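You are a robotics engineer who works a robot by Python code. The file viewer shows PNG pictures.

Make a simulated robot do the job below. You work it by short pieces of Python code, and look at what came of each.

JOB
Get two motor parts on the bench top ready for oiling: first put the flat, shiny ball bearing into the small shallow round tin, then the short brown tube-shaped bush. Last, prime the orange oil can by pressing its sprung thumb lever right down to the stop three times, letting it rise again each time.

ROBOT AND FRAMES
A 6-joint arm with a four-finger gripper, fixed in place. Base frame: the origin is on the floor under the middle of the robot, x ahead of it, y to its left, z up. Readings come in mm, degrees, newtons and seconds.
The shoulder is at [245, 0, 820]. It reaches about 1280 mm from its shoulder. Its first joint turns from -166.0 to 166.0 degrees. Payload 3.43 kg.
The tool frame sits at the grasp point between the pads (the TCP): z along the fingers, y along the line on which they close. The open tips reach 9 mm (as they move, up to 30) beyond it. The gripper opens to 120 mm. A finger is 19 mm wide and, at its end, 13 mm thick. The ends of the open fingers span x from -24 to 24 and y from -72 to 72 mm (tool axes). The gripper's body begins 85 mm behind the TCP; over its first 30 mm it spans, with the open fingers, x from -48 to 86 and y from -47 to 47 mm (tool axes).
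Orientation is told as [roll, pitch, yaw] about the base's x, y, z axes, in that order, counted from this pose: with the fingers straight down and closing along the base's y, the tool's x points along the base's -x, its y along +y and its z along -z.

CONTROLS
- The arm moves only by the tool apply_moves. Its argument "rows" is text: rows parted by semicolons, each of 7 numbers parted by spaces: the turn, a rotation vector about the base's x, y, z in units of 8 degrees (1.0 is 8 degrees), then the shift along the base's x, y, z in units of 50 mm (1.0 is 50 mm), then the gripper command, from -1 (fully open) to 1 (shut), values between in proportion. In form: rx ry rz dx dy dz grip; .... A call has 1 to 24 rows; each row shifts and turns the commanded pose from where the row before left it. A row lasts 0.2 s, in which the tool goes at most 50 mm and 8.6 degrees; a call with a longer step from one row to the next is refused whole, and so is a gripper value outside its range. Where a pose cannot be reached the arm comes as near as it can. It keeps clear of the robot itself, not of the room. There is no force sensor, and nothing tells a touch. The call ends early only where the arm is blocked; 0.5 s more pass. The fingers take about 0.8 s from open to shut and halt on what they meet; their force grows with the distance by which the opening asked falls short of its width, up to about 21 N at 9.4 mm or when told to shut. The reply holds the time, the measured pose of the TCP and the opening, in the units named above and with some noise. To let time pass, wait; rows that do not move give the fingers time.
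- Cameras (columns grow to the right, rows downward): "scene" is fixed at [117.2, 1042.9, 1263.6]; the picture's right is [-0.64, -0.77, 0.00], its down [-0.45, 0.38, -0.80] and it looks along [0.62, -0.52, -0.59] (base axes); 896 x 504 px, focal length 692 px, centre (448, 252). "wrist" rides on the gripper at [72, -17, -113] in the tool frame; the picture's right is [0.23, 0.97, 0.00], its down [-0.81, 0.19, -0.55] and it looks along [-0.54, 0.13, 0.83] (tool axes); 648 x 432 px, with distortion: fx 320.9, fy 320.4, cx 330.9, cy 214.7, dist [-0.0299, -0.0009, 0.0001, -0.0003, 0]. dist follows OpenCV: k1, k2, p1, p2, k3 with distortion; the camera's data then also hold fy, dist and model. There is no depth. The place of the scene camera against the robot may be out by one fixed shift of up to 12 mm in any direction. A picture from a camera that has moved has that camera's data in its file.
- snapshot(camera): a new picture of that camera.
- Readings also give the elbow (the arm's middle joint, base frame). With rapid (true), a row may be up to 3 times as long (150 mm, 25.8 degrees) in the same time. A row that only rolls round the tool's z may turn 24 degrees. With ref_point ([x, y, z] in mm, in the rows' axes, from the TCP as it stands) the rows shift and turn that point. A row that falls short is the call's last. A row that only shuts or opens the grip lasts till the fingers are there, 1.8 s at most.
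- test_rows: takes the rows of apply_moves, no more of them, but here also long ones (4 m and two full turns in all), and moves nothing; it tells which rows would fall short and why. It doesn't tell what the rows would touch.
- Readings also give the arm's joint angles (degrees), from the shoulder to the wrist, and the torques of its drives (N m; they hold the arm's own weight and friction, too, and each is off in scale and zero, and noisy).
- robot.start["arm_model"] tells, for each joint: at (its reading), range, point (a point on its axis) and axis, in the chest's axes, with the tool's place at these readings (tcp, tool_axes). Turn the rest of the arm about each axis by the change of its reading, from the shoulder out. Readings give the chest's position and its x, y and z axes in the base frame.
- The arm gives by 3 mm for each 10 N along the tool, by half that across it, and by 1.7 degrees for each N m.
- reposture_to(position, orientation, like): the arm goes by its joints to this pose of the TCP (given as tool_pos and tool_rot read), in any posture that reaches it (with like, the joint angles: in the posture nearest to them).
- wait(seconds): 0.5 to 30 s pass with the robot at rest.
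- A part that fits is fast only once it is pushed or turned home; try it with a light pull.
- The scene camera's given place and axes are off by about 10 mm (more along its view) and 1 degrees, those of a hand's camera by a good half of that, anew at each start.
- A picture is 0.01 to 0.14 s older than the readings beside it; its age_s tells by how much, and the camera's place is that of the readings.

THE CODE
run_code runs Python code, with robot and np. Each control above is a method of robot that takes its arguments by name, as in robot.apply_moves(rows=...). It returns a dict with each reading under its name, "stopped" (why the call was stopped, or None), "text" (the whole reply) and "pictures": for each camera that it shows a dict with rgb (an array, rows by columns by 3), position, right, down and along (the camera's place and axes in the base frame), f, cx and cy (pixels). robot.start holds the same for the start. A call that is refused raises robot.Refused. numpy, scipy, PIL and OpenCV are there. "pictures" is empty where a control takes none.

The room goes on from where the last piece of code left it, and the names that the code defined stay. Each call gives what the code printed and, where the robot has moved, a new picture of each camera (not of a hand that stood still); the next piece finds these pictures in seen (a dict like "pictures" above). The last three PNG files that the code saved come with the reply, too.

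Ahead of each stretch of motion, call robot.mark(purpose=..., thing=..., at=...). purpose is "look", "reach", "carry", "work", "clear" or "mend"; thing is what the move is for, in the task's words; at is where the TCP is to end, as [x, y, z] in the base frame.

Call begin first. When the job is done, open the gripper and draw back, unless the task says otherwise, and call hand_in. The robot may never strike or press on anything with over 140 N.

Request:
begin()

```text
The code runs in /workdir/runs/start0.
time: 0.0
tool_pos: [531.4, 212.6, 924.2]
tool_rot: [0.1, 0.0, 0.0]
gripper_width: 119.6
joint angles: [-38.4, -21.7, 0.0, 104.2, -0.4, 89.4, 38.3]
joint torques: [0.39, -3.22, 1.27, -16.43, 0.15, 0.1, -0.06]
elbow: [99.7, -115.3, 1286.4]
chest position: [255.4, -0.3, 816.2]
chest axes: [[0.9999, 0.0, -0.0132], [0.0, 1.0, 0.0], [0.0132, 0.0, 0.9999]]
at 0 s; pictures: scene, wrist
```

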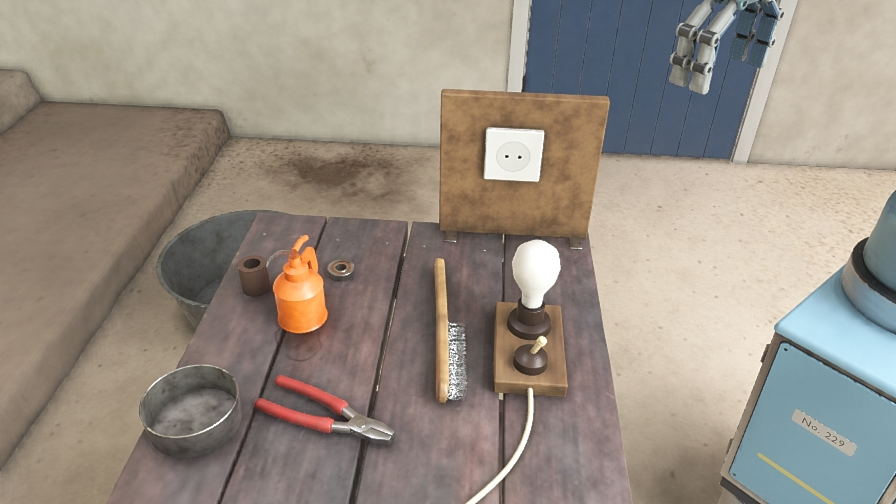

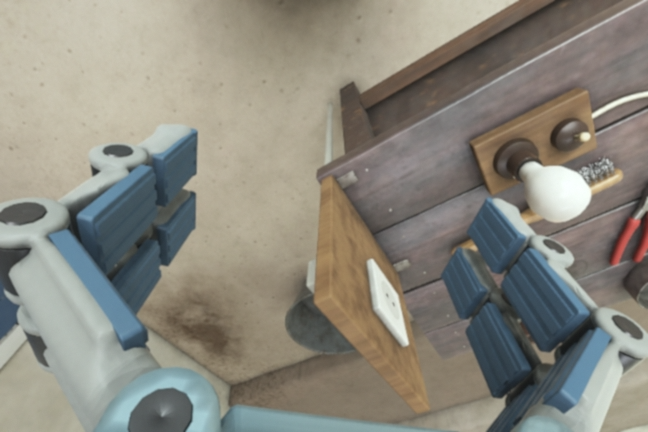

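```python
import numpy as np, cv2
from PIL import Image
s=robot.start
for k,v in s.items():
    if k!='pictures': print(k, v)
for c,p in s['pictures'].items():
    print(c,{k:v for k,v in p.items() if k!='rgb'})
im=s['pictures']['scene']['rgb']
Image.fromarray(im[200:480,120:420]).resize((1200,1120),Image.LANCZOS).save('a.png')
Image.fromarray(im[220:350,220:380]).resize((1280,1040),Image.LANCZOS).save('b.png')
```

```text
stopped None
text time: 0.0
tool_pos: [531.4, 212.6, 924.2]
tool_rot: [0.1, 0.0, 0.0]
gripper_width: 119.6
joint angles: [-38.4, -21.7, 0.0, 104.2, -0.4, 89.4, 38.3]
joint torques: [0.39, -3.22, 1.27, -16.43, 0.15, 0.1, -0.06]
elbow: [99.7, -115.3, 1286.4]
chest position: [255.4, -0.3, 816.2]
chest axes: [[0.9999, 0.0, -0.0132], [0.0, 1.0, 0.0], [0.0132, 0.0, 0.9999]]
time 0.0
tool_pos [531.4, 212.6, 924.2]
tool_rot [0.1, 0.0, 0.0]
gripper_width 119.6
joint angles [-38.4, -21.7, 0.0, 104.2, -0.4, 89.4, 38.3]
joint torques [0.39, -3.22, 1.27, -16.43, 0.15, 0.1, -0.06]
elbow [99.7, -115.3, 1286.4]
chest position [255.4, -0.3, 816.2]
chest axes [[0.9999, 0.0, -0.0132], [0.0, 1.0, 0.0], [0.0132, 0.0, 0.9999]]
arm_model {'at': [-38.35, -21.71, 0.0, 104.23, -0.41, 89.39, 38.35], 'range': [[-164.0, 164.0], [-52.0, 84.0], [0.0, 0.0], [28.0, 167.0], [-164.0, 164.0], [-115.0, 115.0], [-172.0, 172.0]], 'point': [[-8.8, 0.0, -156.6], [-10.9, 0.0, 3.4], [-56.1, -34.3, 141.7], [-161.5, -114.4, 464.3], [175.7, 151.3, 360.2], [254.1, 213.4, 361.2], [255.8, 213.5, 296.2]], 'axis': [[0.0132, 0.0, -0.9999], [0.0, 0.0, 0.0], [0.0, 0.0, 0.0], [0.0, 0.0, 0.0], [0.7842, 0.6205, 0.0104], [-0.6203, 0.7842, -0.0153], [0.0261, 0.0011, -0.9997]], 'slides': [False, False, False, False, False, False, False], 'tcp': [260.5, 213.6, 118.3], 'tool_axes': [[-0.9997, -0.0001, -0.0261],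 [-0.0001, 1.0, 0.0011], [0.0261, 0.0011, -0.9997]]}
scene {'position': array([ 117.2, 1042.9, 1263.6]), 'right': array([-0.6431, -0.7658,  0.    ]), 'down': array([-0.4544,  0.3817, -0.8049]), 'along': array([ 0.6163, -0.5176, -0.5935]), 'f': 692.4, 'cx': 448.0, 'cy': 252.0, 'age_s': 0.077}
wrist {'position': array([ 458. ,  196.6, 1036.3]), 'right': array([-2.293e-01,  9.733e-01, -1.000e-04]), 'down': array([0.811, 0.191, 0.553]), 'along': array([ 0.5382,  0.1268, -0.8332]), 'f': 320.9, 'cx': 330.9, 'cy': 214.7, 'fy': 320.4, 'dist': array([-0.0299, -0.0009,  0.0001, -0.0003,  0.    ]), 'model': 'radial', 'age_s': 0.05}
at 0 s; pictures: a.png, b.png
```

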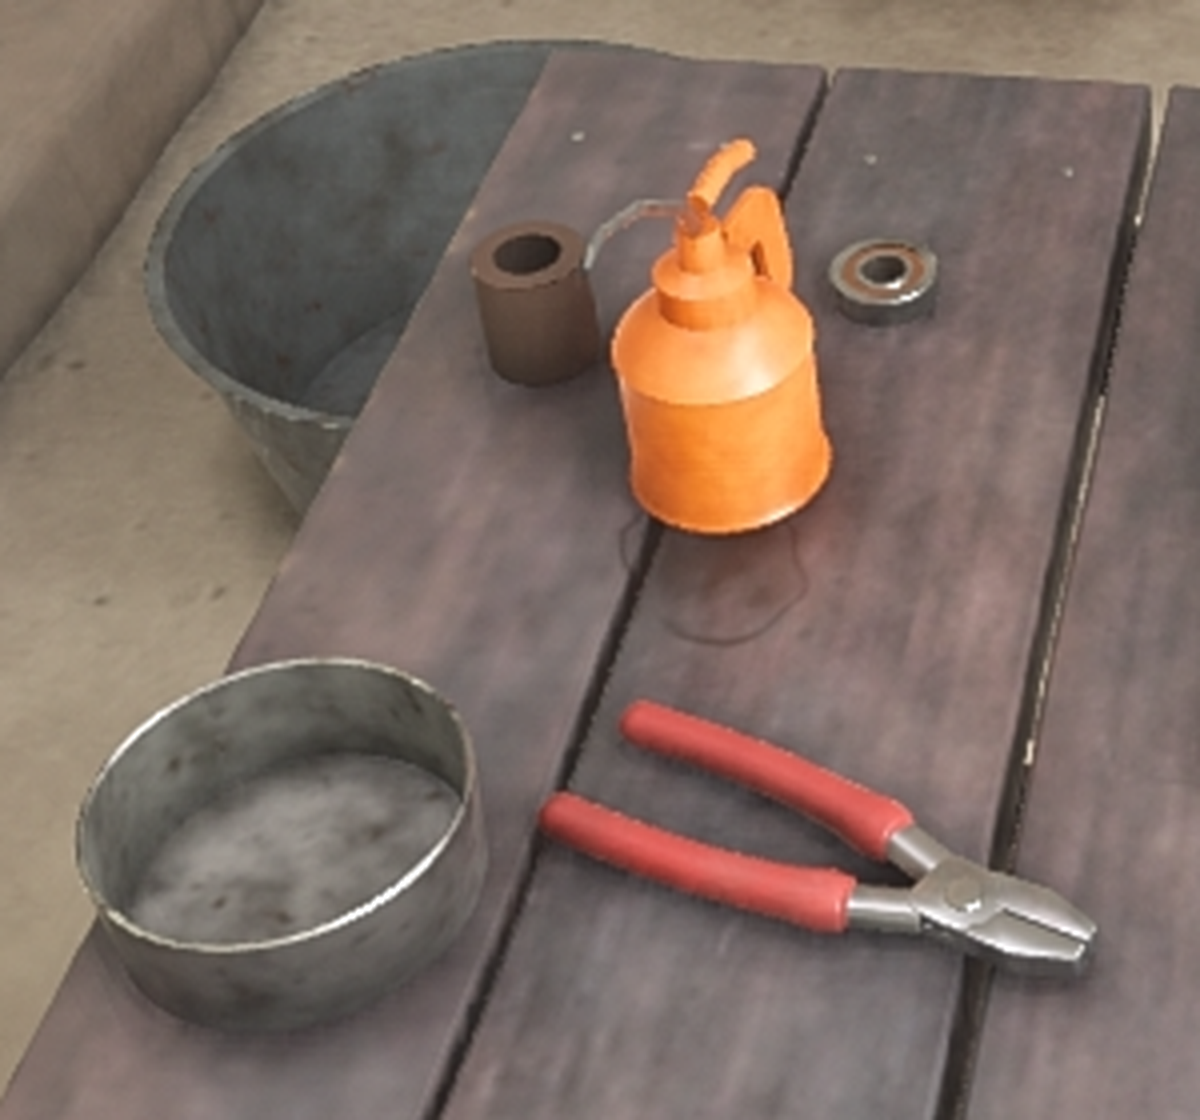

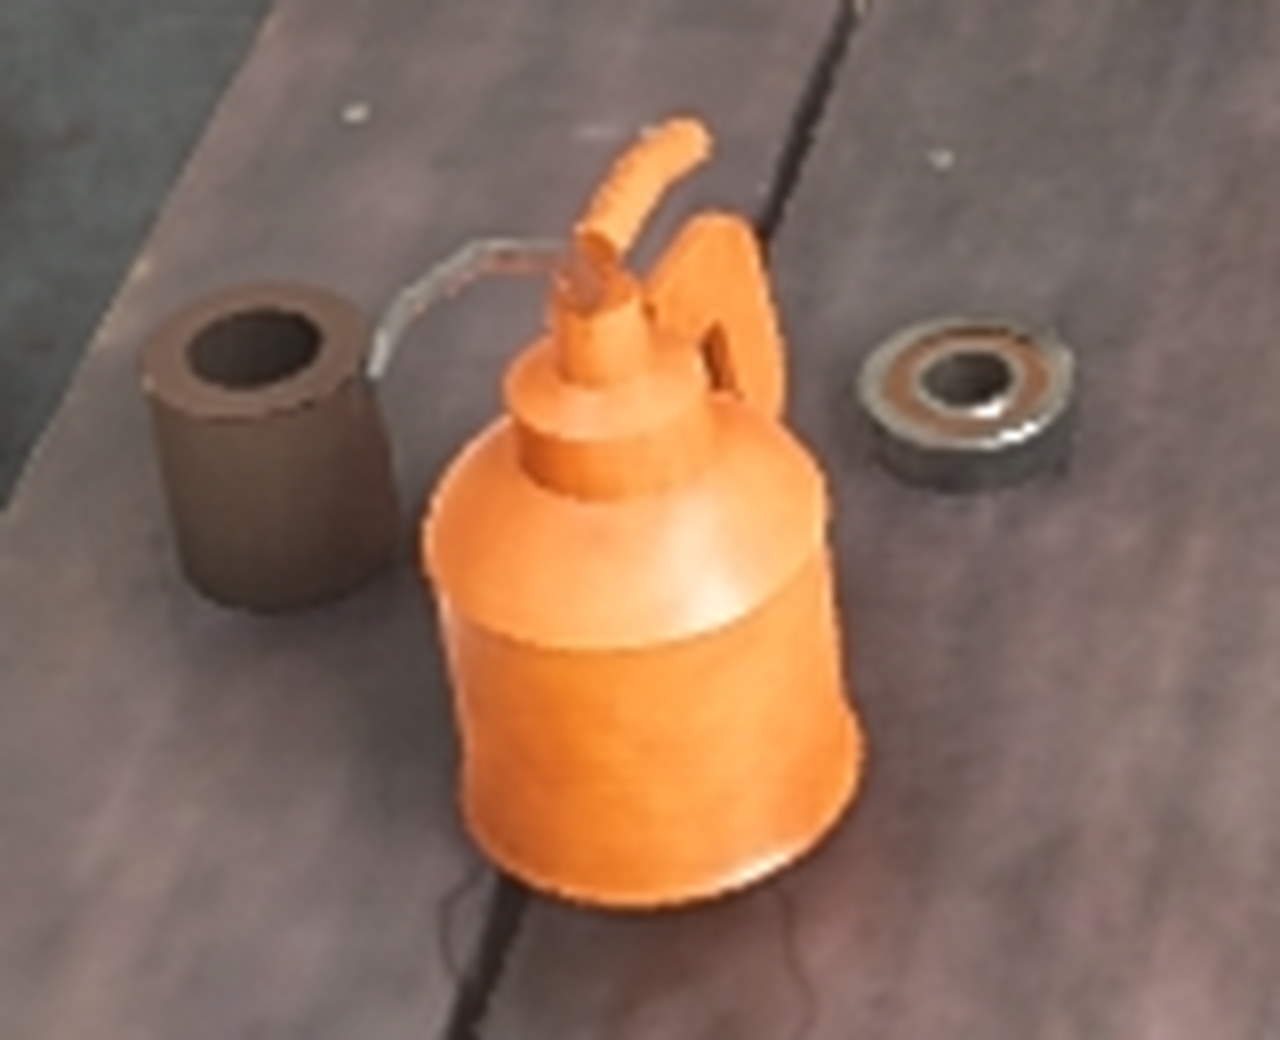

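```python
def ray(p,u,v):
    if 'dist' in p:
        K=np.array([[p['f'],0,p['cx']],[0,p['fy'],p['cy']],[0,0,1]])
        x,y=cv2.undistortPoints(np.array([[[u,v]]],float),K,np.array(p['dist']))[0,0]
    else:
        x,y=(u-p['cx'])/p['f'],(v-p['cy'])/p['f']
    d=np.array(p['along'])+x*np.array(p['right'])+y*np.array(p['down'])
    return np.array(p['position'],float),d/np.linalg.norm(d)
def proj(p,X):
    X=np.atleast_2d(X)-np.array(p['position'])
    z=X@p['along'];x=X@p['right']/z;y=X@p['down']/z
    if 'dist' in p:
        k1,k2,p1,p2,k3=p['dist'];r2=x*x+y*y;g=1+k1*r2+k2*r2*r2
        x,y=x*g+2*p1*x*y+p2*(r2+2*x*x),y*g+p1*(r2+2*y*y)+2*p2*x*y
        return np.c_[p['cx']+p['f']*x,p['cy']+p['fy']*y]
    return np.c_[p['cx']+p['f']*x,p['cy']+p['f']*y]
def tri(*rs):
    A=np.zeros((3,3));b=np.zeros(3)
    for o,d in rs:
        M=np.eye(3)-np.outer(d,d);A+=M;b+=M@o
    X=np.linalg.solve(A,b)
    return X,[round(float(np.linalg.norm(np.cross(X-o,d))),1) for o,d in rs]
def onz(p,u,v,z):
    o,d=ray(p,u,v);return o+d*(z-o[2])/d[2]
def avgshot(cam,n=6):
    ps=[robot.snapshot(camera=cam)['pictures'][cam] for i in range(n)]
    q=dict(ps[-1]);q['rgb']=np.mean([p['rgb'].astype(float) for p in ps],0).round().astype(np.uint8)
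    for k in ['position','right','down','along']: q[k]=np.mean([p[k] for p in ps],0)
    return q
def crop(p,x0,y0,x1,y1,k,name,grid=10):
    im=p['rgb'] if isinstance(p,dict) else p
    a=cv2.resize(im[y0:y1,x0:x1],None,fx=k,fy=k,interpolation=cv2.INTER_CUBIC).copy()
    if grid:
        for x in range((x0//grid+1)*grid,x1,grid):
            X=int((x-x0+.5)*k);cv2.line(a,(X,0),(X,8),(255,255,0),1);cv2.putText(a,str(x),(X-12,20),0,.35,(255,255,0),1)
        for y in range((y0//grid+1)*grid,y1,grid):
            Y=int((y-y0+.5)*k);cv2.line(a,(0,Y),(8,Y),(255,255,0),1);cv2.putText(a,str(y),(10,Y+4),0,.35,(255,255,0),1)
    Image.fromarray(a).save(name)
S0=avgshot('scene');W0=avgshot('wrist')
print({k:v for k,v in W0.items() if k!='rgb'})
crop(S0,400,80,640,420,4,'a.png',20)
crop(W0,300,60,648,432,3,'b.png',20)
crop(S0,220,220,380,350,8,'c.png',10)
```

```text
{'position': array([ 458. ,  196.6, 1036.3]), 'right': array([-2.293e-01,  9.733e-01, -1.000e-04]), 'down': array([0.811, 0.191, 0.553]), 'along': array([ 0.5382,  0.1268, -0.8332]), 'f': 320.9, 'cx': 330.9, 'cy': 214.7, 'fy': 320.4, 'dist': array([-0.0299, -0.0009,  0.0001, -0.0003,  0.    ]), 'model': 'radial', 'age_s': 0.05}
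at 0 s; pictures: a.png, b.png, c.png
```

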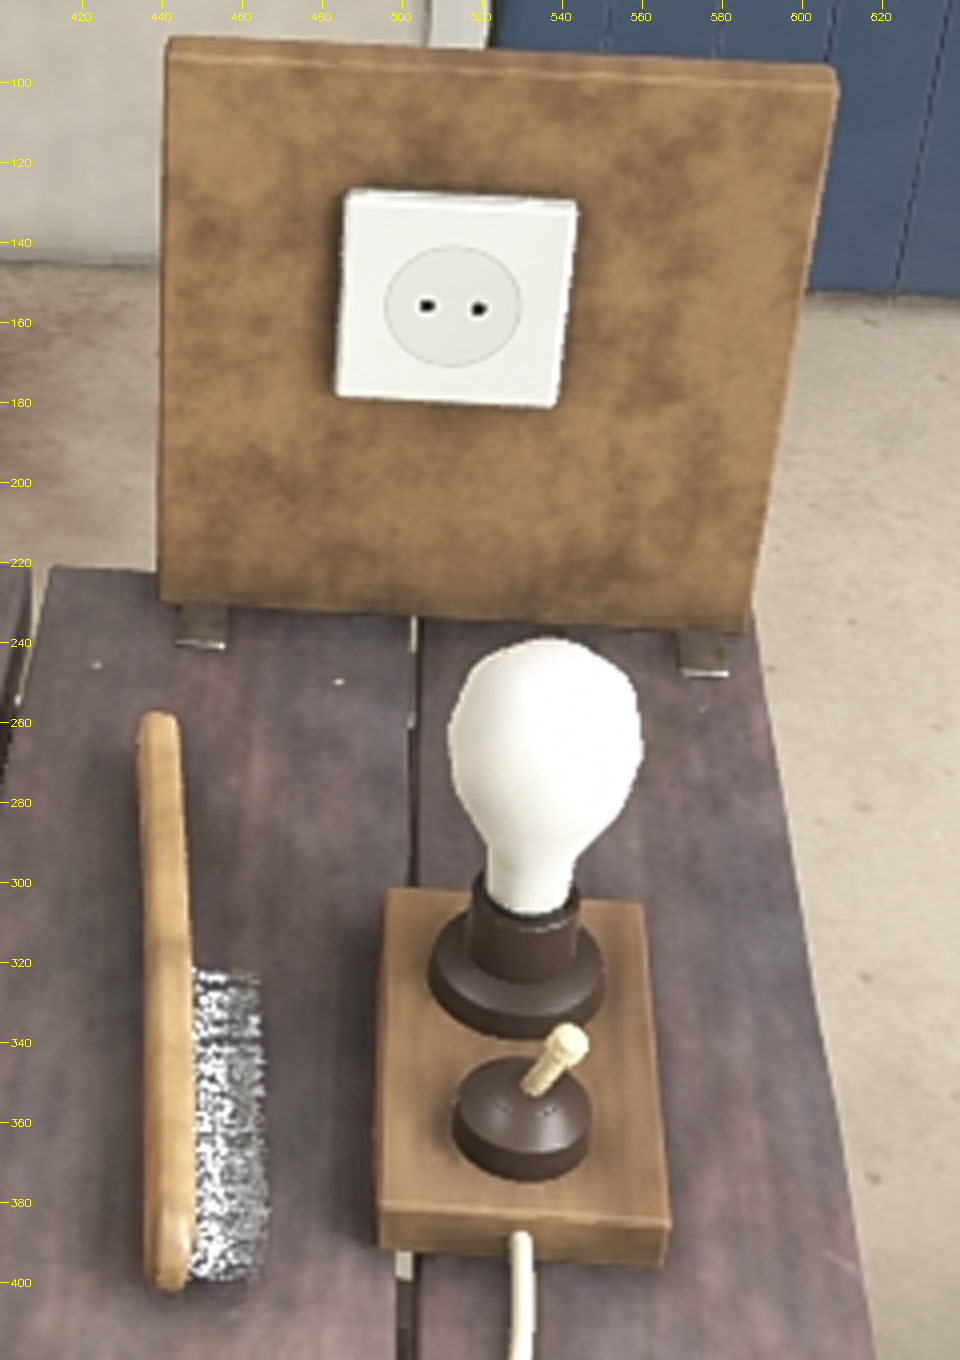

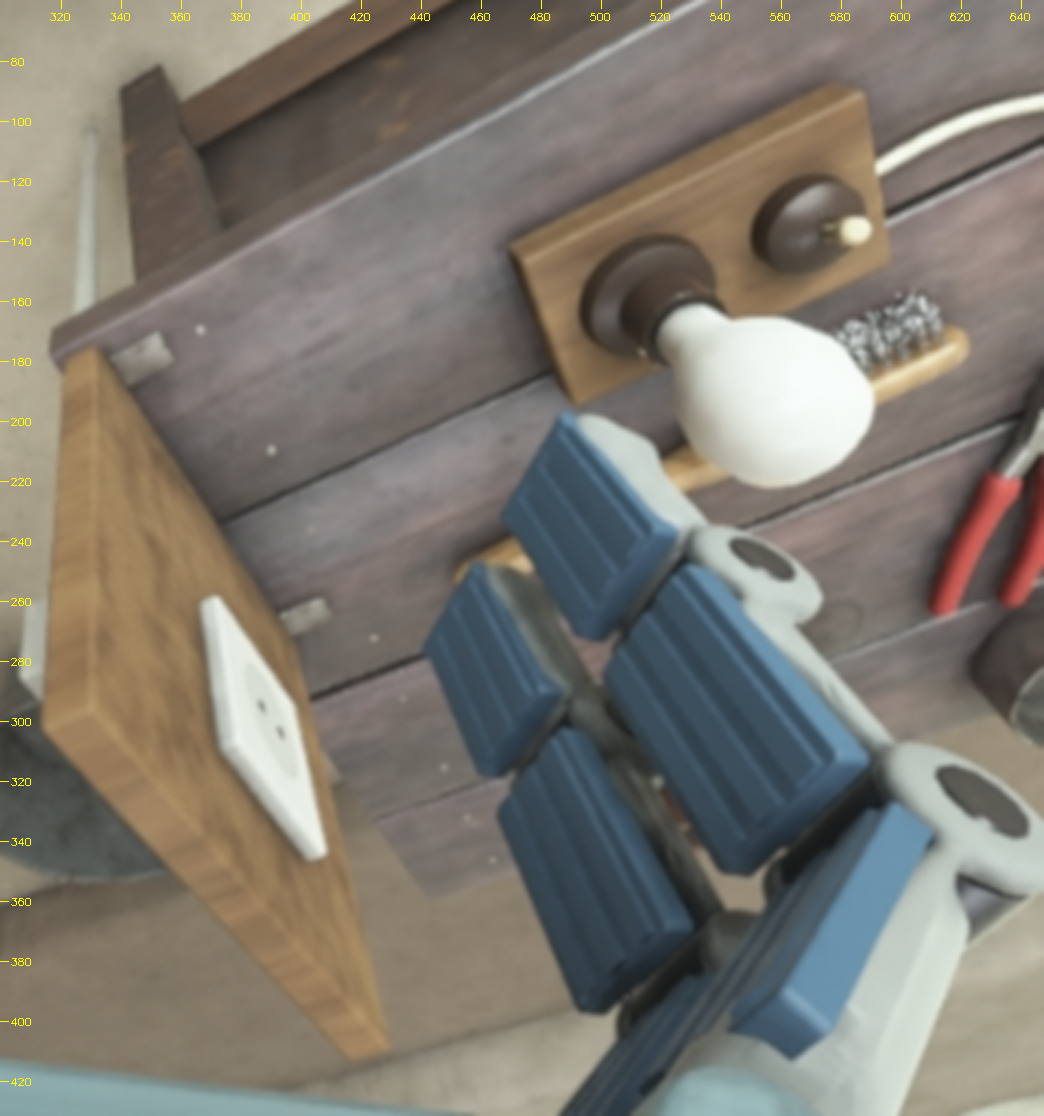

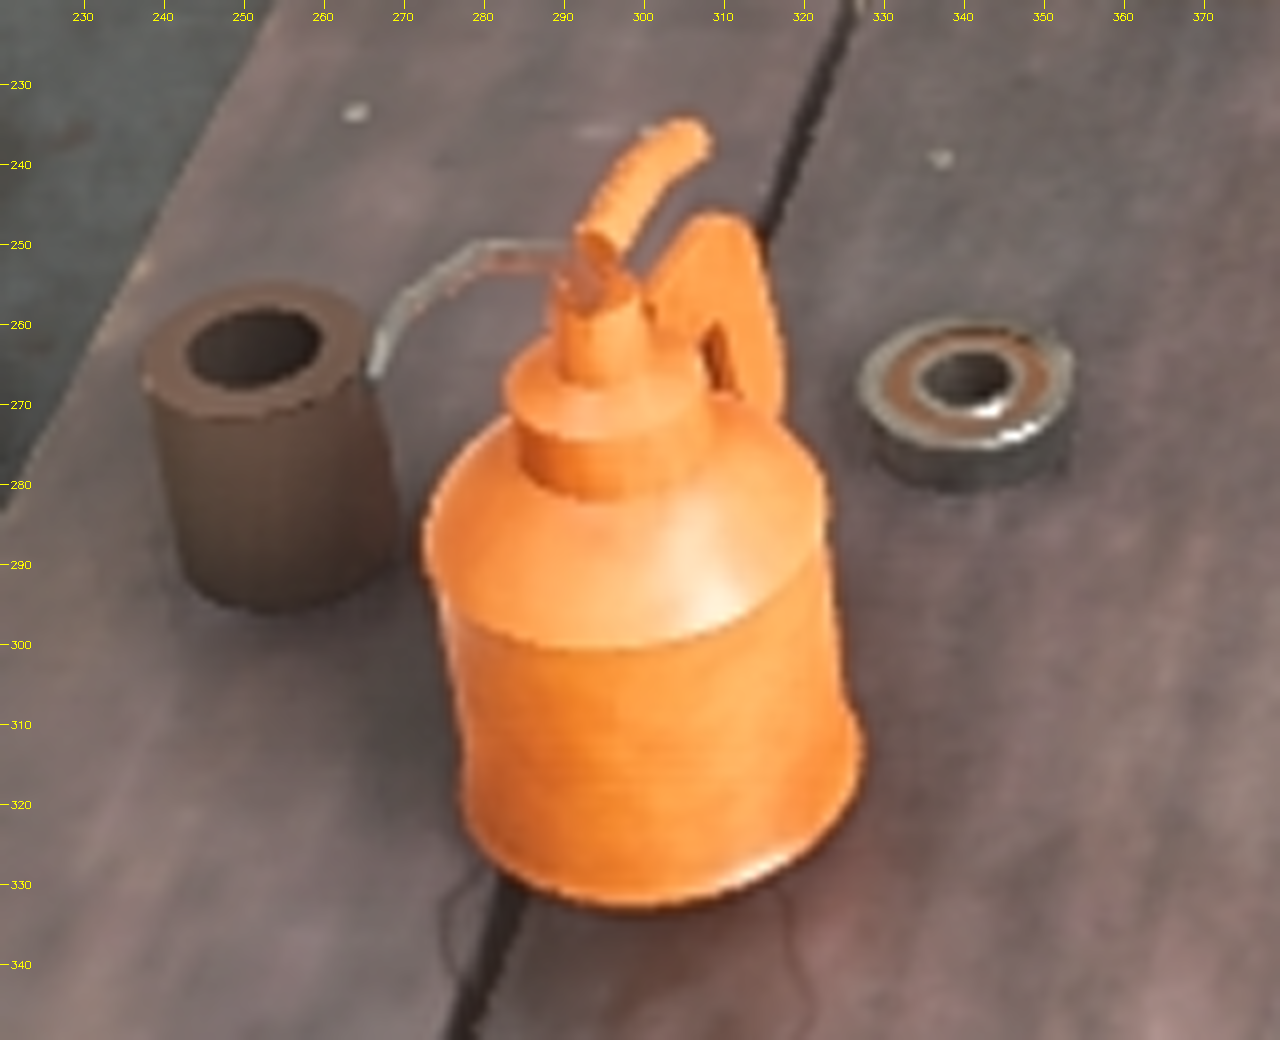

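```python
pairs={'nailA':((484,250),(390,210)),'nailB':((575,256.3),(366.5,169.3)),'nailC':((423.7,245.6),(424.3,272)),
'toggle':((541.5,340),(585,136.3)),'bulb':((536,264),(558,193)),'hole1':((506,155.8),(393.3,303.7)),'hole2':((519,156.5),(387,295)),
'boardTL':((441.5,93),(429,408)),'boardTR':((608.5,100),(331,297)),'blockfar':((496,301.5),(492,194)),'nailD':((337,239.2),(448,315)),'nailE':((264,233.5),(464,346)),'plier':((279,380),(614,262))}
for k,(a,b) in pairs.items():
    X,e=tri(ray(S0,*a),ray(W0,*b));print(k,X.round(1),e)
```

```text
nailA [770.7 384.4 557.2] [33.3, 33.3]
nailB [665.4 302.9 586.1] [10.4, 10.4]
nailC [848.3 475.  585.5] [8.9, 8.9]
toggle [522.9 541.7 654.2] [6.5, 6.5]
bulb [581.1 498.7 718.1] [7.1, 7.1]
hole1 [782.7 361.5 741. ] [8.1, 8.1]
hole2 [768.2 347.3 740.9] [8.2, 8.2]
boardTL [864.9 425.  835.1] [7.0, 7.0]
boardTR [688.3 250.4 834. ] [7.9, 7.9]
blockfar [647.9 499.1 610. ] [8.4, 8.4]
nailD [956.5 575.7 585.3] [8.7, 8.7]
nailE [1051.4  661.7  585.4] [7.9, 7.9]
plier [729.2 809.8 597.2] [5.0, 5.0]
at 0 s; pictures: none, as the robot has not moved
```

```python
Z=585
def onv(p,u,v,xy):
    o,d=ray(p,u,v); t=((np.array(xy[:2])-o[:2])@d[:2])/(d[:2]@d[:2]); return o+d*t
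for k,(u,v,z) in {'bearing':(340.5,267,Z+11),'bearL':(327,268,Z+11),'bearR':(354,266,Z+11),'bushbase':(256,287,Z),'bushtop':(251.5,263,Z+42),'bushL':(237.5,265,Z+42),'bushR':(265.5,262,Z+42),'canbase':(302.5,316,Z),'canL':(277.5,320,Z),'canR':(327.5,312,Z),'tinrim':(189,401,Z+35),'tinL':(140,415,Z+35),'tinR':(238,390,Z+35)}.items():
    print(k,onz(S0,u,v,z).round(1))
c=onz(S0,302.5,316,Z)
for k,uv in {'shoulder':(298,284),'cap':(295,267),'top':(294,256),'pivot':(294,250)}.items(): print(k,onv(S0,*uv,c).round(1))
print(onv(S0,251.5,263,onz(S0,256,287,Z)))
for z in (690,700,710,720,730): print(z,onz(S0,305.5,237,z).round(1), onz(S0,266.5,266,z).round(1))
for uv in [(256,212),(588,235),(632,503),(110,503)]: print(onz(S0,*uv,Z).round())
```

```text
bearing [889.  616.3 596. ]
bearL [900.5 633.9 596. ]
bearR [877.5 598.5 596. ]
bushbase [942.9 736.9 585. ]
bushtop [948.4 734.  627. ]
bushL [957.4 752.5 627. ]
bushR [937.  716.5 627. ]
canbase [838.  716.4 585. ]
canL [853.8 748.7 585. ]
canR [822.  683.5 585. ]
tinrim [754.4 917.8 620. ]
tinL [771.  971.3 620. ]
tinR [732.5 864.3 620. ]
shoulder [837.5 715.3 645.2]
cap [837.6 715.6 675.6]
top [837.2 714.6 694.5]
pivot [836.6 713.4 704.4]
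[942.60498196 736.12673563 631.41342829]
690 [872.5 676.2 690. ] [846.9 752.1 690. ]
700 [859.3 682.6 700. ] [834.2 757.2 700. ]
710 [846.1 689.  710. ] [821.4 762.2 710. ]
720 [833.  695.4 720. ] [808.7 767.3 720. ]
730 [819.8 701.8 730. ] [796.  772.4 730. ]
[1136.  637.  585.]
[706. 236. 585.]
[332. 596. 585.]
[ 704. 1039.  585.]
at 0 s; pictures: none, as the robot has not moved
```

```python
from scipy.spatial.transform import Rotation as Ro, Slerp
from scipy.interpolate import PchipInterpolator, CubicSpline
R0=Ro.from_matrix(np.diag([-1.,1,-1]))
def RR(r,p,y): return Ro.from_euler('xyz',[r,p,y],degrees=True)
def lean(yaw,ang,az):
    # fingers point toward azimuth az by ang degrees
    a=np.radians(az); ax=np.array([np.sin(a),-np.cos(a),0])
    return Ro.from_rotvec(ax*np.radians(ang))*RR(0,0,yaw)
def axes(R): return (R*R0).as_matrix()
def g(w): return float(np.clip(1-w/60,-1,1))
cur={'p':np.array(s['tool_pos'],float),'R':RR(*s['tool_rot']),'g':-1.}
def plan(wps,n=None,v=38,w=7.5,st=None):
    """wps: list of (p,R,g); a smooth path through them with eased ends"""
    st=st or cur
    P=np.array([st['p']]+[x[0] for x in wps],float);Rs=[st['R']]+[x[1] for x in wps];G=[st['g']]+[x[2] for x in wps]
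    d=[max(np.linalg.norm(P[i+1]-P[i])/v,np.degrees((Rs[i+1]*Rs[i].inv()).magnitude())/w,.05) for i in range(len(wps))]
    T=np.r_[0,np.cumsum(d)]
    f=PchipInterpolator(T,P) if len(wps)>1 else (lambda t:P[0]+np.outer(t/T[-1],P[1]-P[0]))
    if n is None: n=max(2,int(np.ceil(T[-1]+1.2)))
    wt=np.ones(n)
    if n>=3: wt[0]=.55;wt[-1]=.4
    if n>=6: wt[1]=.9;wt[-2]=.8
    t=np.clip(np.cumsum(wt)/wt.sum()*T[-1],0,T[-1])
    pp=f(t);rr=Slerp(T,Ro.concatenate(Rs))(t);gg=np.interp(t,T,G)
    return [(pp[i],rr[i],gg[i]) for i in range(n)]
def torows(seq,st=None):
    st=st or cur;p,R=st['p'],st['R'];out=[]
    for q,Q,gr in seq:
        rv=np.degrees((Q*R.inv()).as_rotvec())/8;dp=(q-p)/50
        out.append(' '.join('%.4f'%x for x in [*rv,*dp,gr]));p,R=q,Q
    return '; '.join(out)
log=[]
def run(seq):
    r=robot.apply_moves(rows=torows(seq))
    cur.update(p=np.array(seq[-1][0],float),R=seq[-1][1],g=seq[-1][2]);log.append(r)
    print({k:r[k] for k in ['time','tool_pos','tool_rot','gripper_width','joint angles','joint torques','stopped']});print('cmd',cur['p'].round(1),cur['R'].as_euler('xyz',degrees=True).round(1))
    if r['stopped']: print(r['text'])
    return r
def test(seq): print(robot.test_rows(rows=torows(seq))['text'])
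for nm,p,R in [('bear',(889,616,610),RR(0,0,110)),('bush',(943,736,630),RR(0,0,60)),('bushup',(943,736,780),RR(0,0,60)),('tin',(754,918,615),RR(0,0,110)),('tinup',(754,918,760),RR(0,0,110)),('tin10',(754,918,615),lean(110,10,61)),('tinup10',(754,918,760),lean(110,10,61))]:
    print(nm);test([(np.array([800,550,900.]),RR(0,0,60),0),(np.array(p,float),R,0)])
```

```text
bear
every row is in reach
bush
every row is in reach
bushup
every row is in reach
tin
would fall short: row 2 (row 2: joint 2 at its end (1 is at the shoulder); short by 13.0 mm and 1.0 degrees; no clear posture reaches the last pose from here; it does with the tool turned by [10.0, -28.0, 0.0] degrees about the base axes)
tinup
would fall short: row 2 (row 2: the arm is stretched; short by 40.0 mm and 5.0 degrees; no clear posture reaches the last pose from here; it does with the tool turned by [27.0, -13.0, 0.0] degrees about the base axes)
tin10
every row is in reach
tinup10
every row is in reach
at 0 s; pictures: scene, wrist
```

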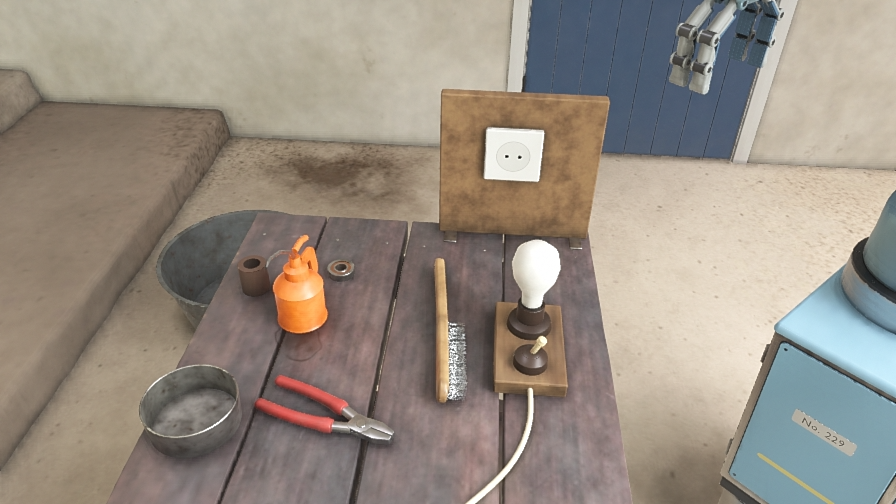

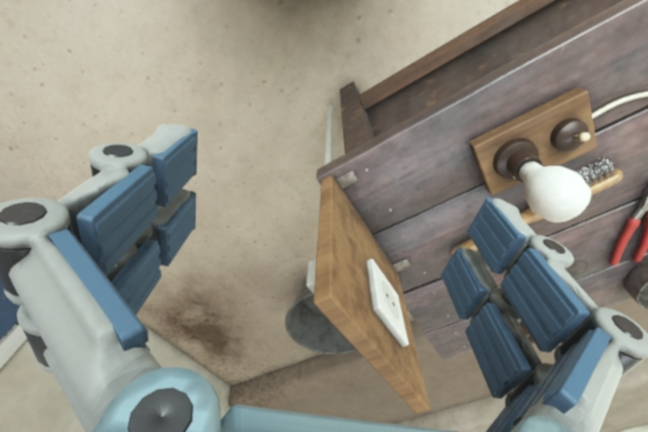

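```python
robot.mark(purpose='reach',thing='ball bearing',at=[889,616,612])
seq=plan([(np.array([700,425,905.]),RR(0,0,42),-1),(np.array([800,545,845.]),RR(0,0,68),-1)])
print(len(seq));test(seq)
r=run(seq)
W1=avgshot('wrist');S1=avgshot('scene')
crop(W1,0,0,648,432,2,'a.png',40)
```

```text
13
every row is in reach
{'time': 3.6, 'tool_pos': [797.8, 547.3, 846.5], 'tool_rot': [0.3, 0.1, 67.9], 'gripper_width': 119.6, 'joint angles': [-45.5, 30.5, 0.0, 109.7, -0.3, 89.7, -22.6], 'joint torques': [0.22, -25.62, 1.45, -16.06, 0.15, 0.01, -0.06], 'stopped': None}
cmd [800. 545. 845.] [ 0.  0. 68.]
at 4 s; pictures: scene, wrist, a.png
```

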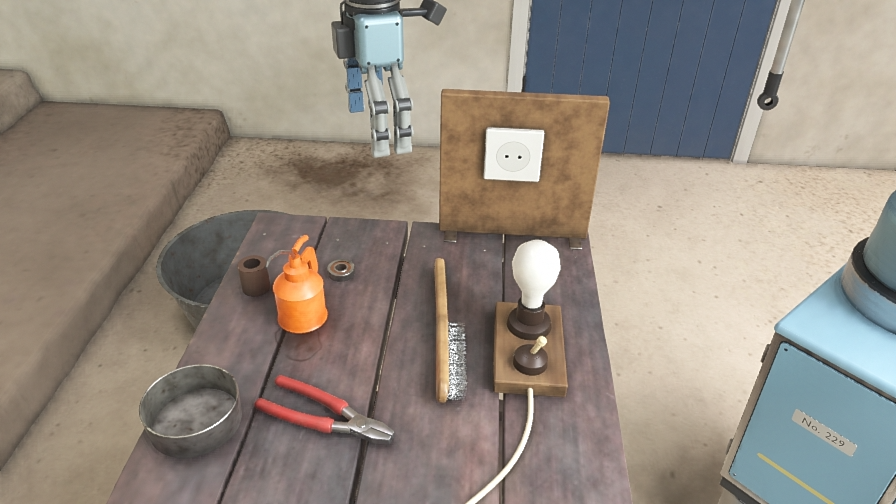

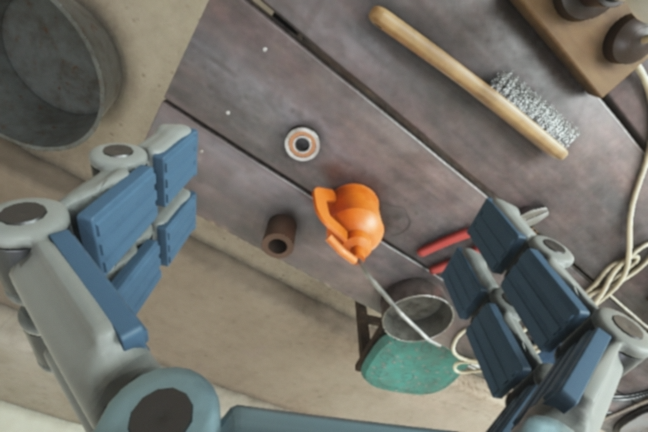

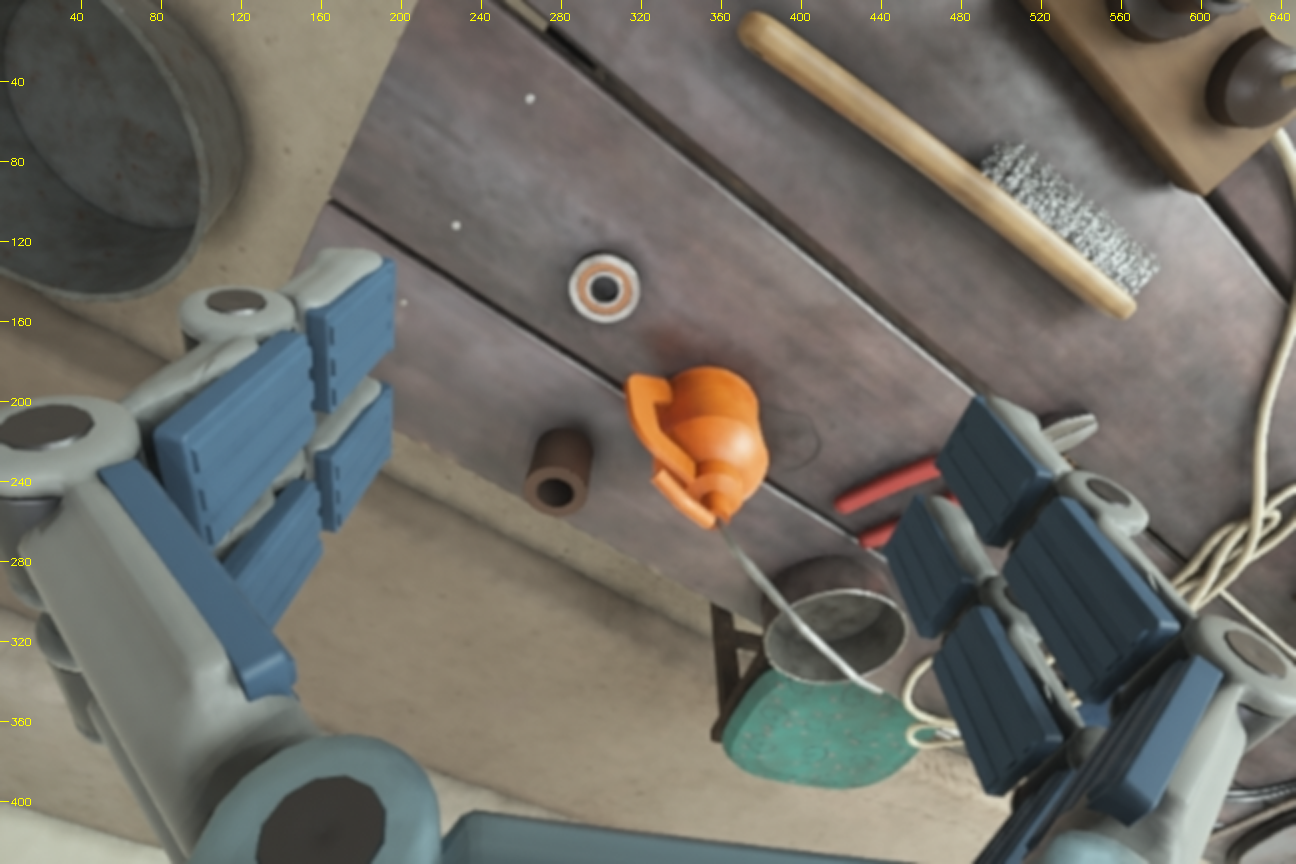

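```python
print({k:v for k,v in W1.items() if k!='rgb'})
crop(W1,250,115,470,360,5,'a.png',10)
crop(S1,130,200,430,470,4,'b.png',20)
def blob(p,u,v,r=4):
    a=p['rgb'].astype(float).mean(2);u0,v0=int(round(u)),int(round(v))
    w=a[v0-r:v0+r+1,u0-r:u0+r+1];w=w-np.median(w);w=np.clip(w-w.max()*.35,0,None)
    yy,xx=np.mgrid[v0-r:v0+r+1,u0-r:u0+r+1];return (round((w*xx).sum()/w.sum(),2),round((w*yy).sum()/w.sum(),2))
print([blob(W1,*x) for x in [(265,49),(228,112),(201.5,151)]])
print([blob(S0,*x,3) for x in [(484,250),(575,256),(424,246),(337,239),(264,233)]])
print([blob(W0,*x,3) for x in [(390,210),(366.5,169.3),(424,272),(434,292),(448,315),(456,332),(464,346)]])
for uv in [(265,49),(228,112),(201.5,151),(302,144)]: print(onz(W1,*uv,585).round(1))
for uv in [(390,210),(366.5,169.3),(424,272),(434,292),(448,315),(456,332),(464,346)]: print('W0',onz(W0,*uv,585).round(1))
for uv in [(484,250),(575,256),(424,246),(337,239),(264,233)]: print('S',onz(S0,*uv,585).round(1))
```

```text
{'position': array([787.2, 476.3, 958.8]), 'right': array([-0.9886,  0.1506,  0.0045]), 'down': array([0.1279, 0.8236, 0.5525]), 'along': array([ 0.0795,  0.5468, -0.8335]), 'f': 320.9, 'cx': 330.9, 'cy': 214.7, 'fy': 320.4, 'dist': array([-0.0299, -0.0009,  0.0001, -0.0003,  0.    ]), 'model': 'radial', 'age_s': 0.04}
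[(np.float64(264.62), np.float64(48.8)), (np.float64(227.66), np.float64(112.24)), (np.float64(201.51), np.float64(150.82))]
[(np.float64(484.33), np.float64(250.0)), (np.float64(575.21), np.float64(256.79)), (np.float64(423.8), np.float64(245.9)), (np.float64(337.37), np.float64(239.38)), (np.float64(264.04), np.float64(233.71))]
[(np.float64(390.0), np.float64(209.48)), (np.float64(366.28), np.float64(169.54)), (np.float64(424.15), np.float64(272.29)), (np.float64(433.43), np.float64(290.77)), (np.float64(447.57), np.float64(315.34)), (np.float64(455.66), np.float64(332.59)), (np.float64(463.73), np.float64(346.26))]
[859.6 504.8 585. ]
[919.  562.1 585. ]
[967.  603.2 585. ]
[842.1 613.6 585. ]
W0 [717.6 359.4 585. ]
W0 [654.9 299.5 585. ]
W0 [837.4 469.9 585. ]
W0 [884.5 511.2 585. ]
W0 [944.  569.8 585. ]
W0 [994.4 613.  585. ]
W0 [1039.1  655.3  585. ]
S [787.8 401.8 585. ]
S [679.6 298.8 585. ]
S [860.6 470.9 585. ]
S [971.2 571.2 585. ]
S [1066.9  657.4  585. ]
at 4 s; pictures: a.png, b.png
```

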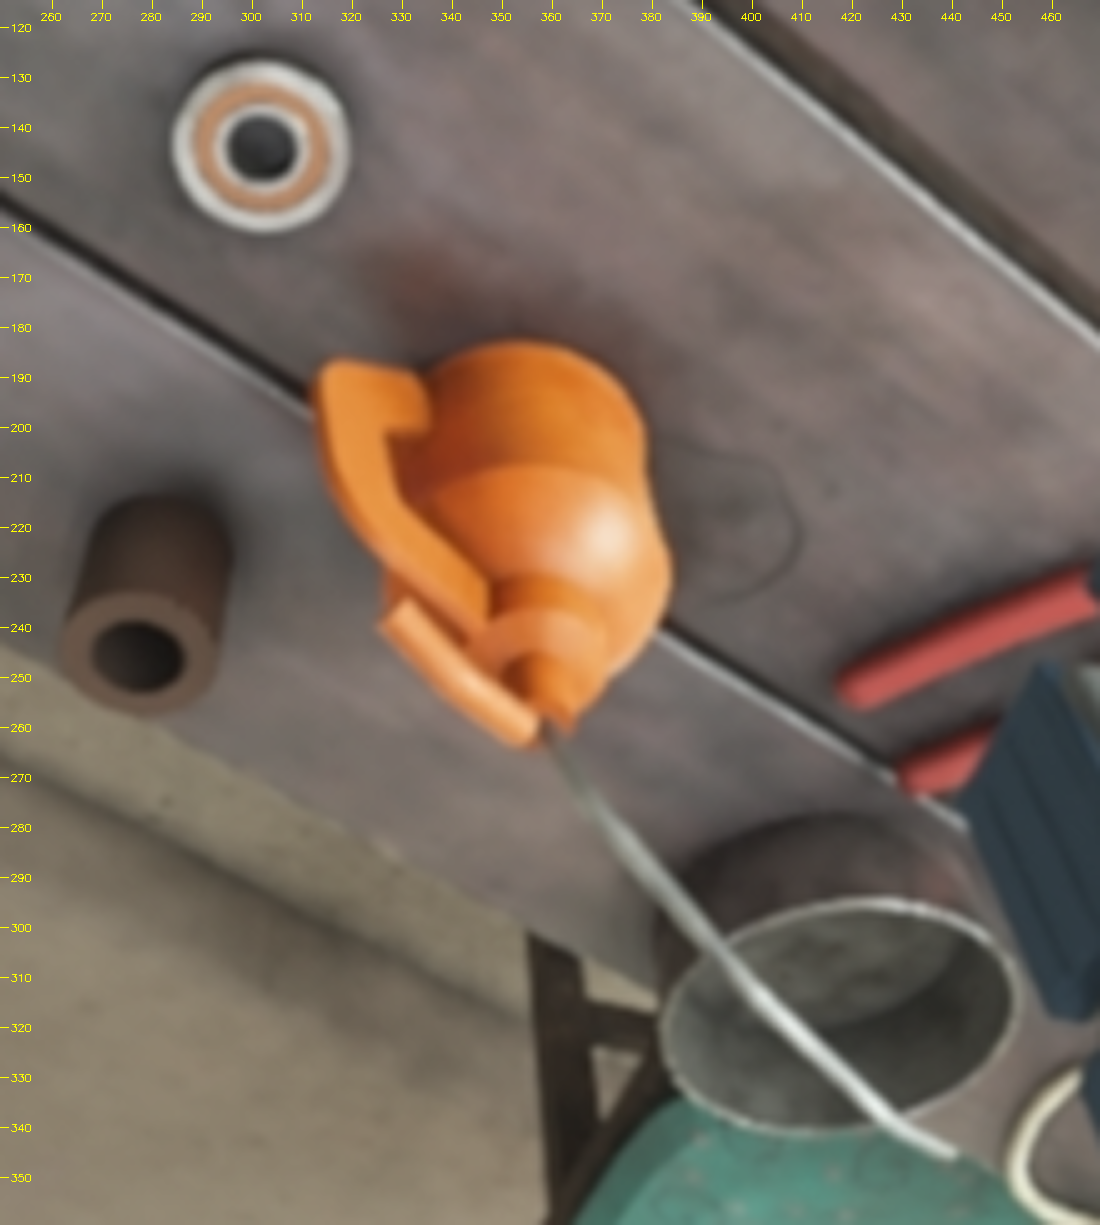

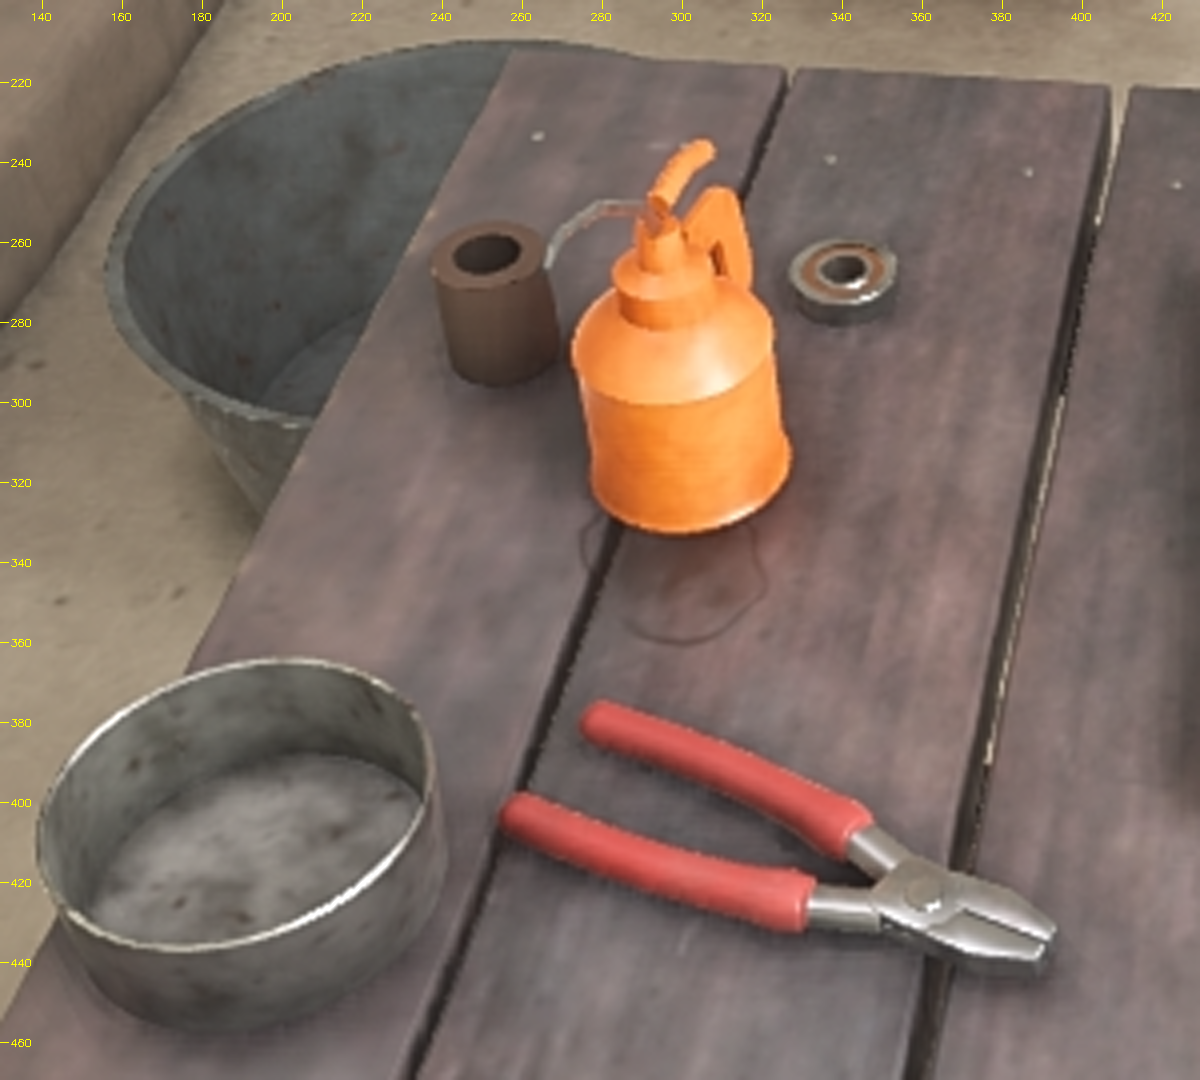

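```python
from scipy.optimize import least_squares
def corr(p,x):
    C=np.array([p['right'],p['down'],p['along']]).T
    U,_,Vt=np.linalg.svd(C);C=U@Vt
    q=dict(p);q['position']=np.array(p['position'])+C@x[:3]
    C2=C@Ro.from_rotvec(np.radians(x[3:6])).as_matrix()
    q['right'],q['down'],q['along']=C2.T;return q
views={'S':S0,'W0':W0,'W1':W1}
obs={'n1':{'S':(575.2,256.8),'W0':(366.3,169.5)},
'n3':{'S':(423.8,245.9),'W0':(424.15,272.3)},
'n4':{'S':blob(S0,387,242.5,3),'W0':(434,292.5),'W1':(264.6,48.8)},
'n5':{'S':(337.4,239.4),'W0':(447.6,315.3),'W1':(227.7,112.2)},
'n6':{'W0':(455.7,332.6),'W1':(201.5,150.8)},
'n7':{'S':(264.0,233.7),'W0':(463.7,346.3)},
'toggle':{'S':(541.5,340),'W0':(585,136.3)},'hole1':{'S':(506,155.8),'W0':(393.3,303.7)},'hole2':{'S':(519,156.5),'W0':(387,295)},
'boardTL':{'S':(441.5,93),'W0':(429,408)},'boardTR':{'S':(608.5,100),'W0':(331,297)},
'bear':{'S':(340.4,266.9),'W1':(302,144)},'bush':{'S':(251.3,262.9),'W1':(277.4,245.8)},
'spout':{'S':(266.3,266),'W1':(440.5,345.3)},'lever':{'S':(305.5,237),'W1':(329,238)},
'blockNL':{'S':(494.5,381.5),'W0':(596,146),'W1':(602,96)},
'pl1':{'S':(279,380),'W0':(614,261.5),'W1':(421,252.5)},'pl2':{'S':(259,403),'W0':(637,259),'W1':(433,270)},
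}
def ba(obs,views,x0=None,extra=None,verbose=True):
    names=list(obs)
    P0=np.array([tri(*[ray(views[v],*uv) for v,uv in obs[n].items()])[0] for n in names])
    wv=[v for v in views if v[0]=='W']
    def unpack(x):
        V={v:corr(p,x[:6] if v[0]=='S' else x[6:12]+x[13+6*wv.index(v):19+6*wv.index(v)]) for v,p in views.items()}
        return V,x[12],dict(zip(names,x[13+6*len(wv):].reshape(-1,3)))
    def res(x):
        V,z,P=unpack(x);r=[x[:3]/12,x[3:6]/.8,x[6:9]/4,x[9:12]/.5,(x[13:13+6*len(wv)].reshape(-1,6)/np.array([.4,.4,.4,.08,.08,.08])).ravel()]
        for n in names:
            sg=.35 if (n[0]=='n' or n in('bear','bush')) else 1.
            for v,uv in obs[n].items(): r.append((proj(V[v],P[n])[0]-uv)/sg)
            if n[0]=='n': r.append([(P[n][2]-z)/.5])
        if extra: r.append(extra(V,z,P,x))
        return np.concatenate(r)
    so=least_squares(res,np.r_[np.zeros(12),600,np.zeros(6*len(wv)),P0.ravel()],loss='soft_l1',f_scale=2)
    V,z,P=unpack(so.x);sd=np.sqrt(np.diag(np.linalg.inv(so.jac.T@so.jac)))
    if verbose:
        print('cost',so.cost,'scene',so.x[:6].round(2),'wrist',so.x[6:12].round(2),'z',z.round(1),'+-',sd[12].round(1))
        for i,n in enumerate(names): print(n,P[n].round(1),sd[13+6*len(wv)+3*i:][:3].round(1),{v:(proj(V[v],P[n])[0]-uv).round(1).tolist() for v,uv in obs[n].items()})
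    return V,z,P,so.x
V,zt,P,X=ba(obs,views)
```

```text
cost 9.760297917002053 scene [13.69 -3.98 22.89 -0.42  1.23 -0.33] wrist [-2.11 -2.44 -2.59  0.42 -0.02 -0.65] z 597.9 +- 6.2
n1 [642.7 291.7 597.9] [3.1 3.2 6.2] {'S': [-0.0, -0.1], 'W0': [0.0, -0.0]}
n3 [816.1 457.6 598. ] [4.1 3.1 6.2] {'S': [-0.1, 0.0], 'W0': [-0.1, -0.1]}
n4 [861.1 497.5 597.9] [4.5 3.2 6.2] {'S': [-0.2, -0.2], 'W0': [-0.0, -0.2], 'W1': [0.1, -0.0]}
n5 [918.1 553.8 597.9] [5.  3.5 6.2] {'S': [-0.0, 0.1], 'W0': [0.1, 0.3], 'W1': [0.0, -0.1]}
n6 [963.7 593.7 598.2] [5.6 3.9 6.2] {'W0': [-0.2, -0.5], 'W1': [-0.1, 0.2]}
n7 [1007.4  636.1  597.7] [6.  4.3 6.2] {'S': [0.1, -0.0], 'W0': [0.2, 0.2]}
toggle [506.9 523.9 661.8] [1.6 1.9 5.5] {'S': [-0.0, -0.0], 'W0': [-0.0, -0.0]}
hole1 [753.4 349.4 749.9] [4.  3.4 5.4] {'S': [0.1, 0.2], 'W0': [-0.0, 0.2]}
hole2 [739.7 335.8 750. ] [3.9 3.4 5.4] {'S': [0.1, 0.1], 'W0': [-0.0, 0.1]}
boardTL [831.5 410.6 838.9] [4.5 3.6 4.9] {'S': [0.2, 0.7], 'W0': [-0.1, 0.5]}
boardTR [663.  243.7 841.7] [3.7 3.8 5. ] {'S': [-0.0, -0.0], 'W0': [0.0, -0.0]}
bear [841.  598.1 610.5] [4.2 3.1 5.9] {'S': [0.1, 0.0], 'W1': [-0.1, 0.1]}
bush [891.8 712.8 644.3] [4.7 3.8 5.5] {'S': [-0.0, -0.0], 'W1': [0.0, -0.0]}
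spout [721.7 764.2 766.9] [3.5 3.5 4.7] {'S': [-0.2, -0.1], 'W1': [0.1, -0.2]}
lever [818.2 661.6 707.7] [4.  3.3 5.2] {'S': [-0.5, -0.3], 'W1': [0.2, -0.3]}
blockNL [521.  585.6 619.5] [1.6 1.6 5.7] {'S': [0.7, -0.0], 'W0': [-0.0, 0.1], 'W1': [-0.2, 0.3]}
pl1 [703.9 781.6 606.2] [3.4 3.3 5.9] {'S': [-0.2, 0.1], 'W0': [0.1, 0.5], 'W1': [0.2, -0.5]}
pl2 [686.5 818.4 606.6] [3.4 3.5 5.8] {'S': [-0.0, -0.2], 'W0': [0.3, -0.4], 'W1': [-0.3, -0.2]}
at 4 s; pictures: none, as the robot has not moved
```

```python
robot.mark(purpose='reach',thing='ball bearing',at=[841,598,625])
seq=plan([(np.array([832,584,775.]),RR(0,0,105),g(85)),(np.array([843,596,705.]),RR(0,0,120),g(64))])
print(len(seq));test(seq)
r=run(seq)
W2=avgshot('wrist');S2=avgshot('scene')
crop(W2,0,0,648,432,2,'a.png',40)
crop(S2,220,60,440,340,4,'b.png',20)
```

```text
9
every row is in reach
{'time': 6.0, 'tool_pos': [841.6, 597.1, 705.6], 'tool_rot': [0.2, -0.2, 120.0], 'gripper_width': 63.3, 'joint angles': [-45.7, 44.4, 0.0, 119.1, -0.4, 89.6, -74.3], 'joint torques': [-0.01, -29.99, 1.22, -14.96, 0.17, -0.06, -0.05], 'stopped': None}
cmd [843. 596. 705.] [  0.   0. 120.]
at 6 s; pictures: scene, wrist, a.png, b.png
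```

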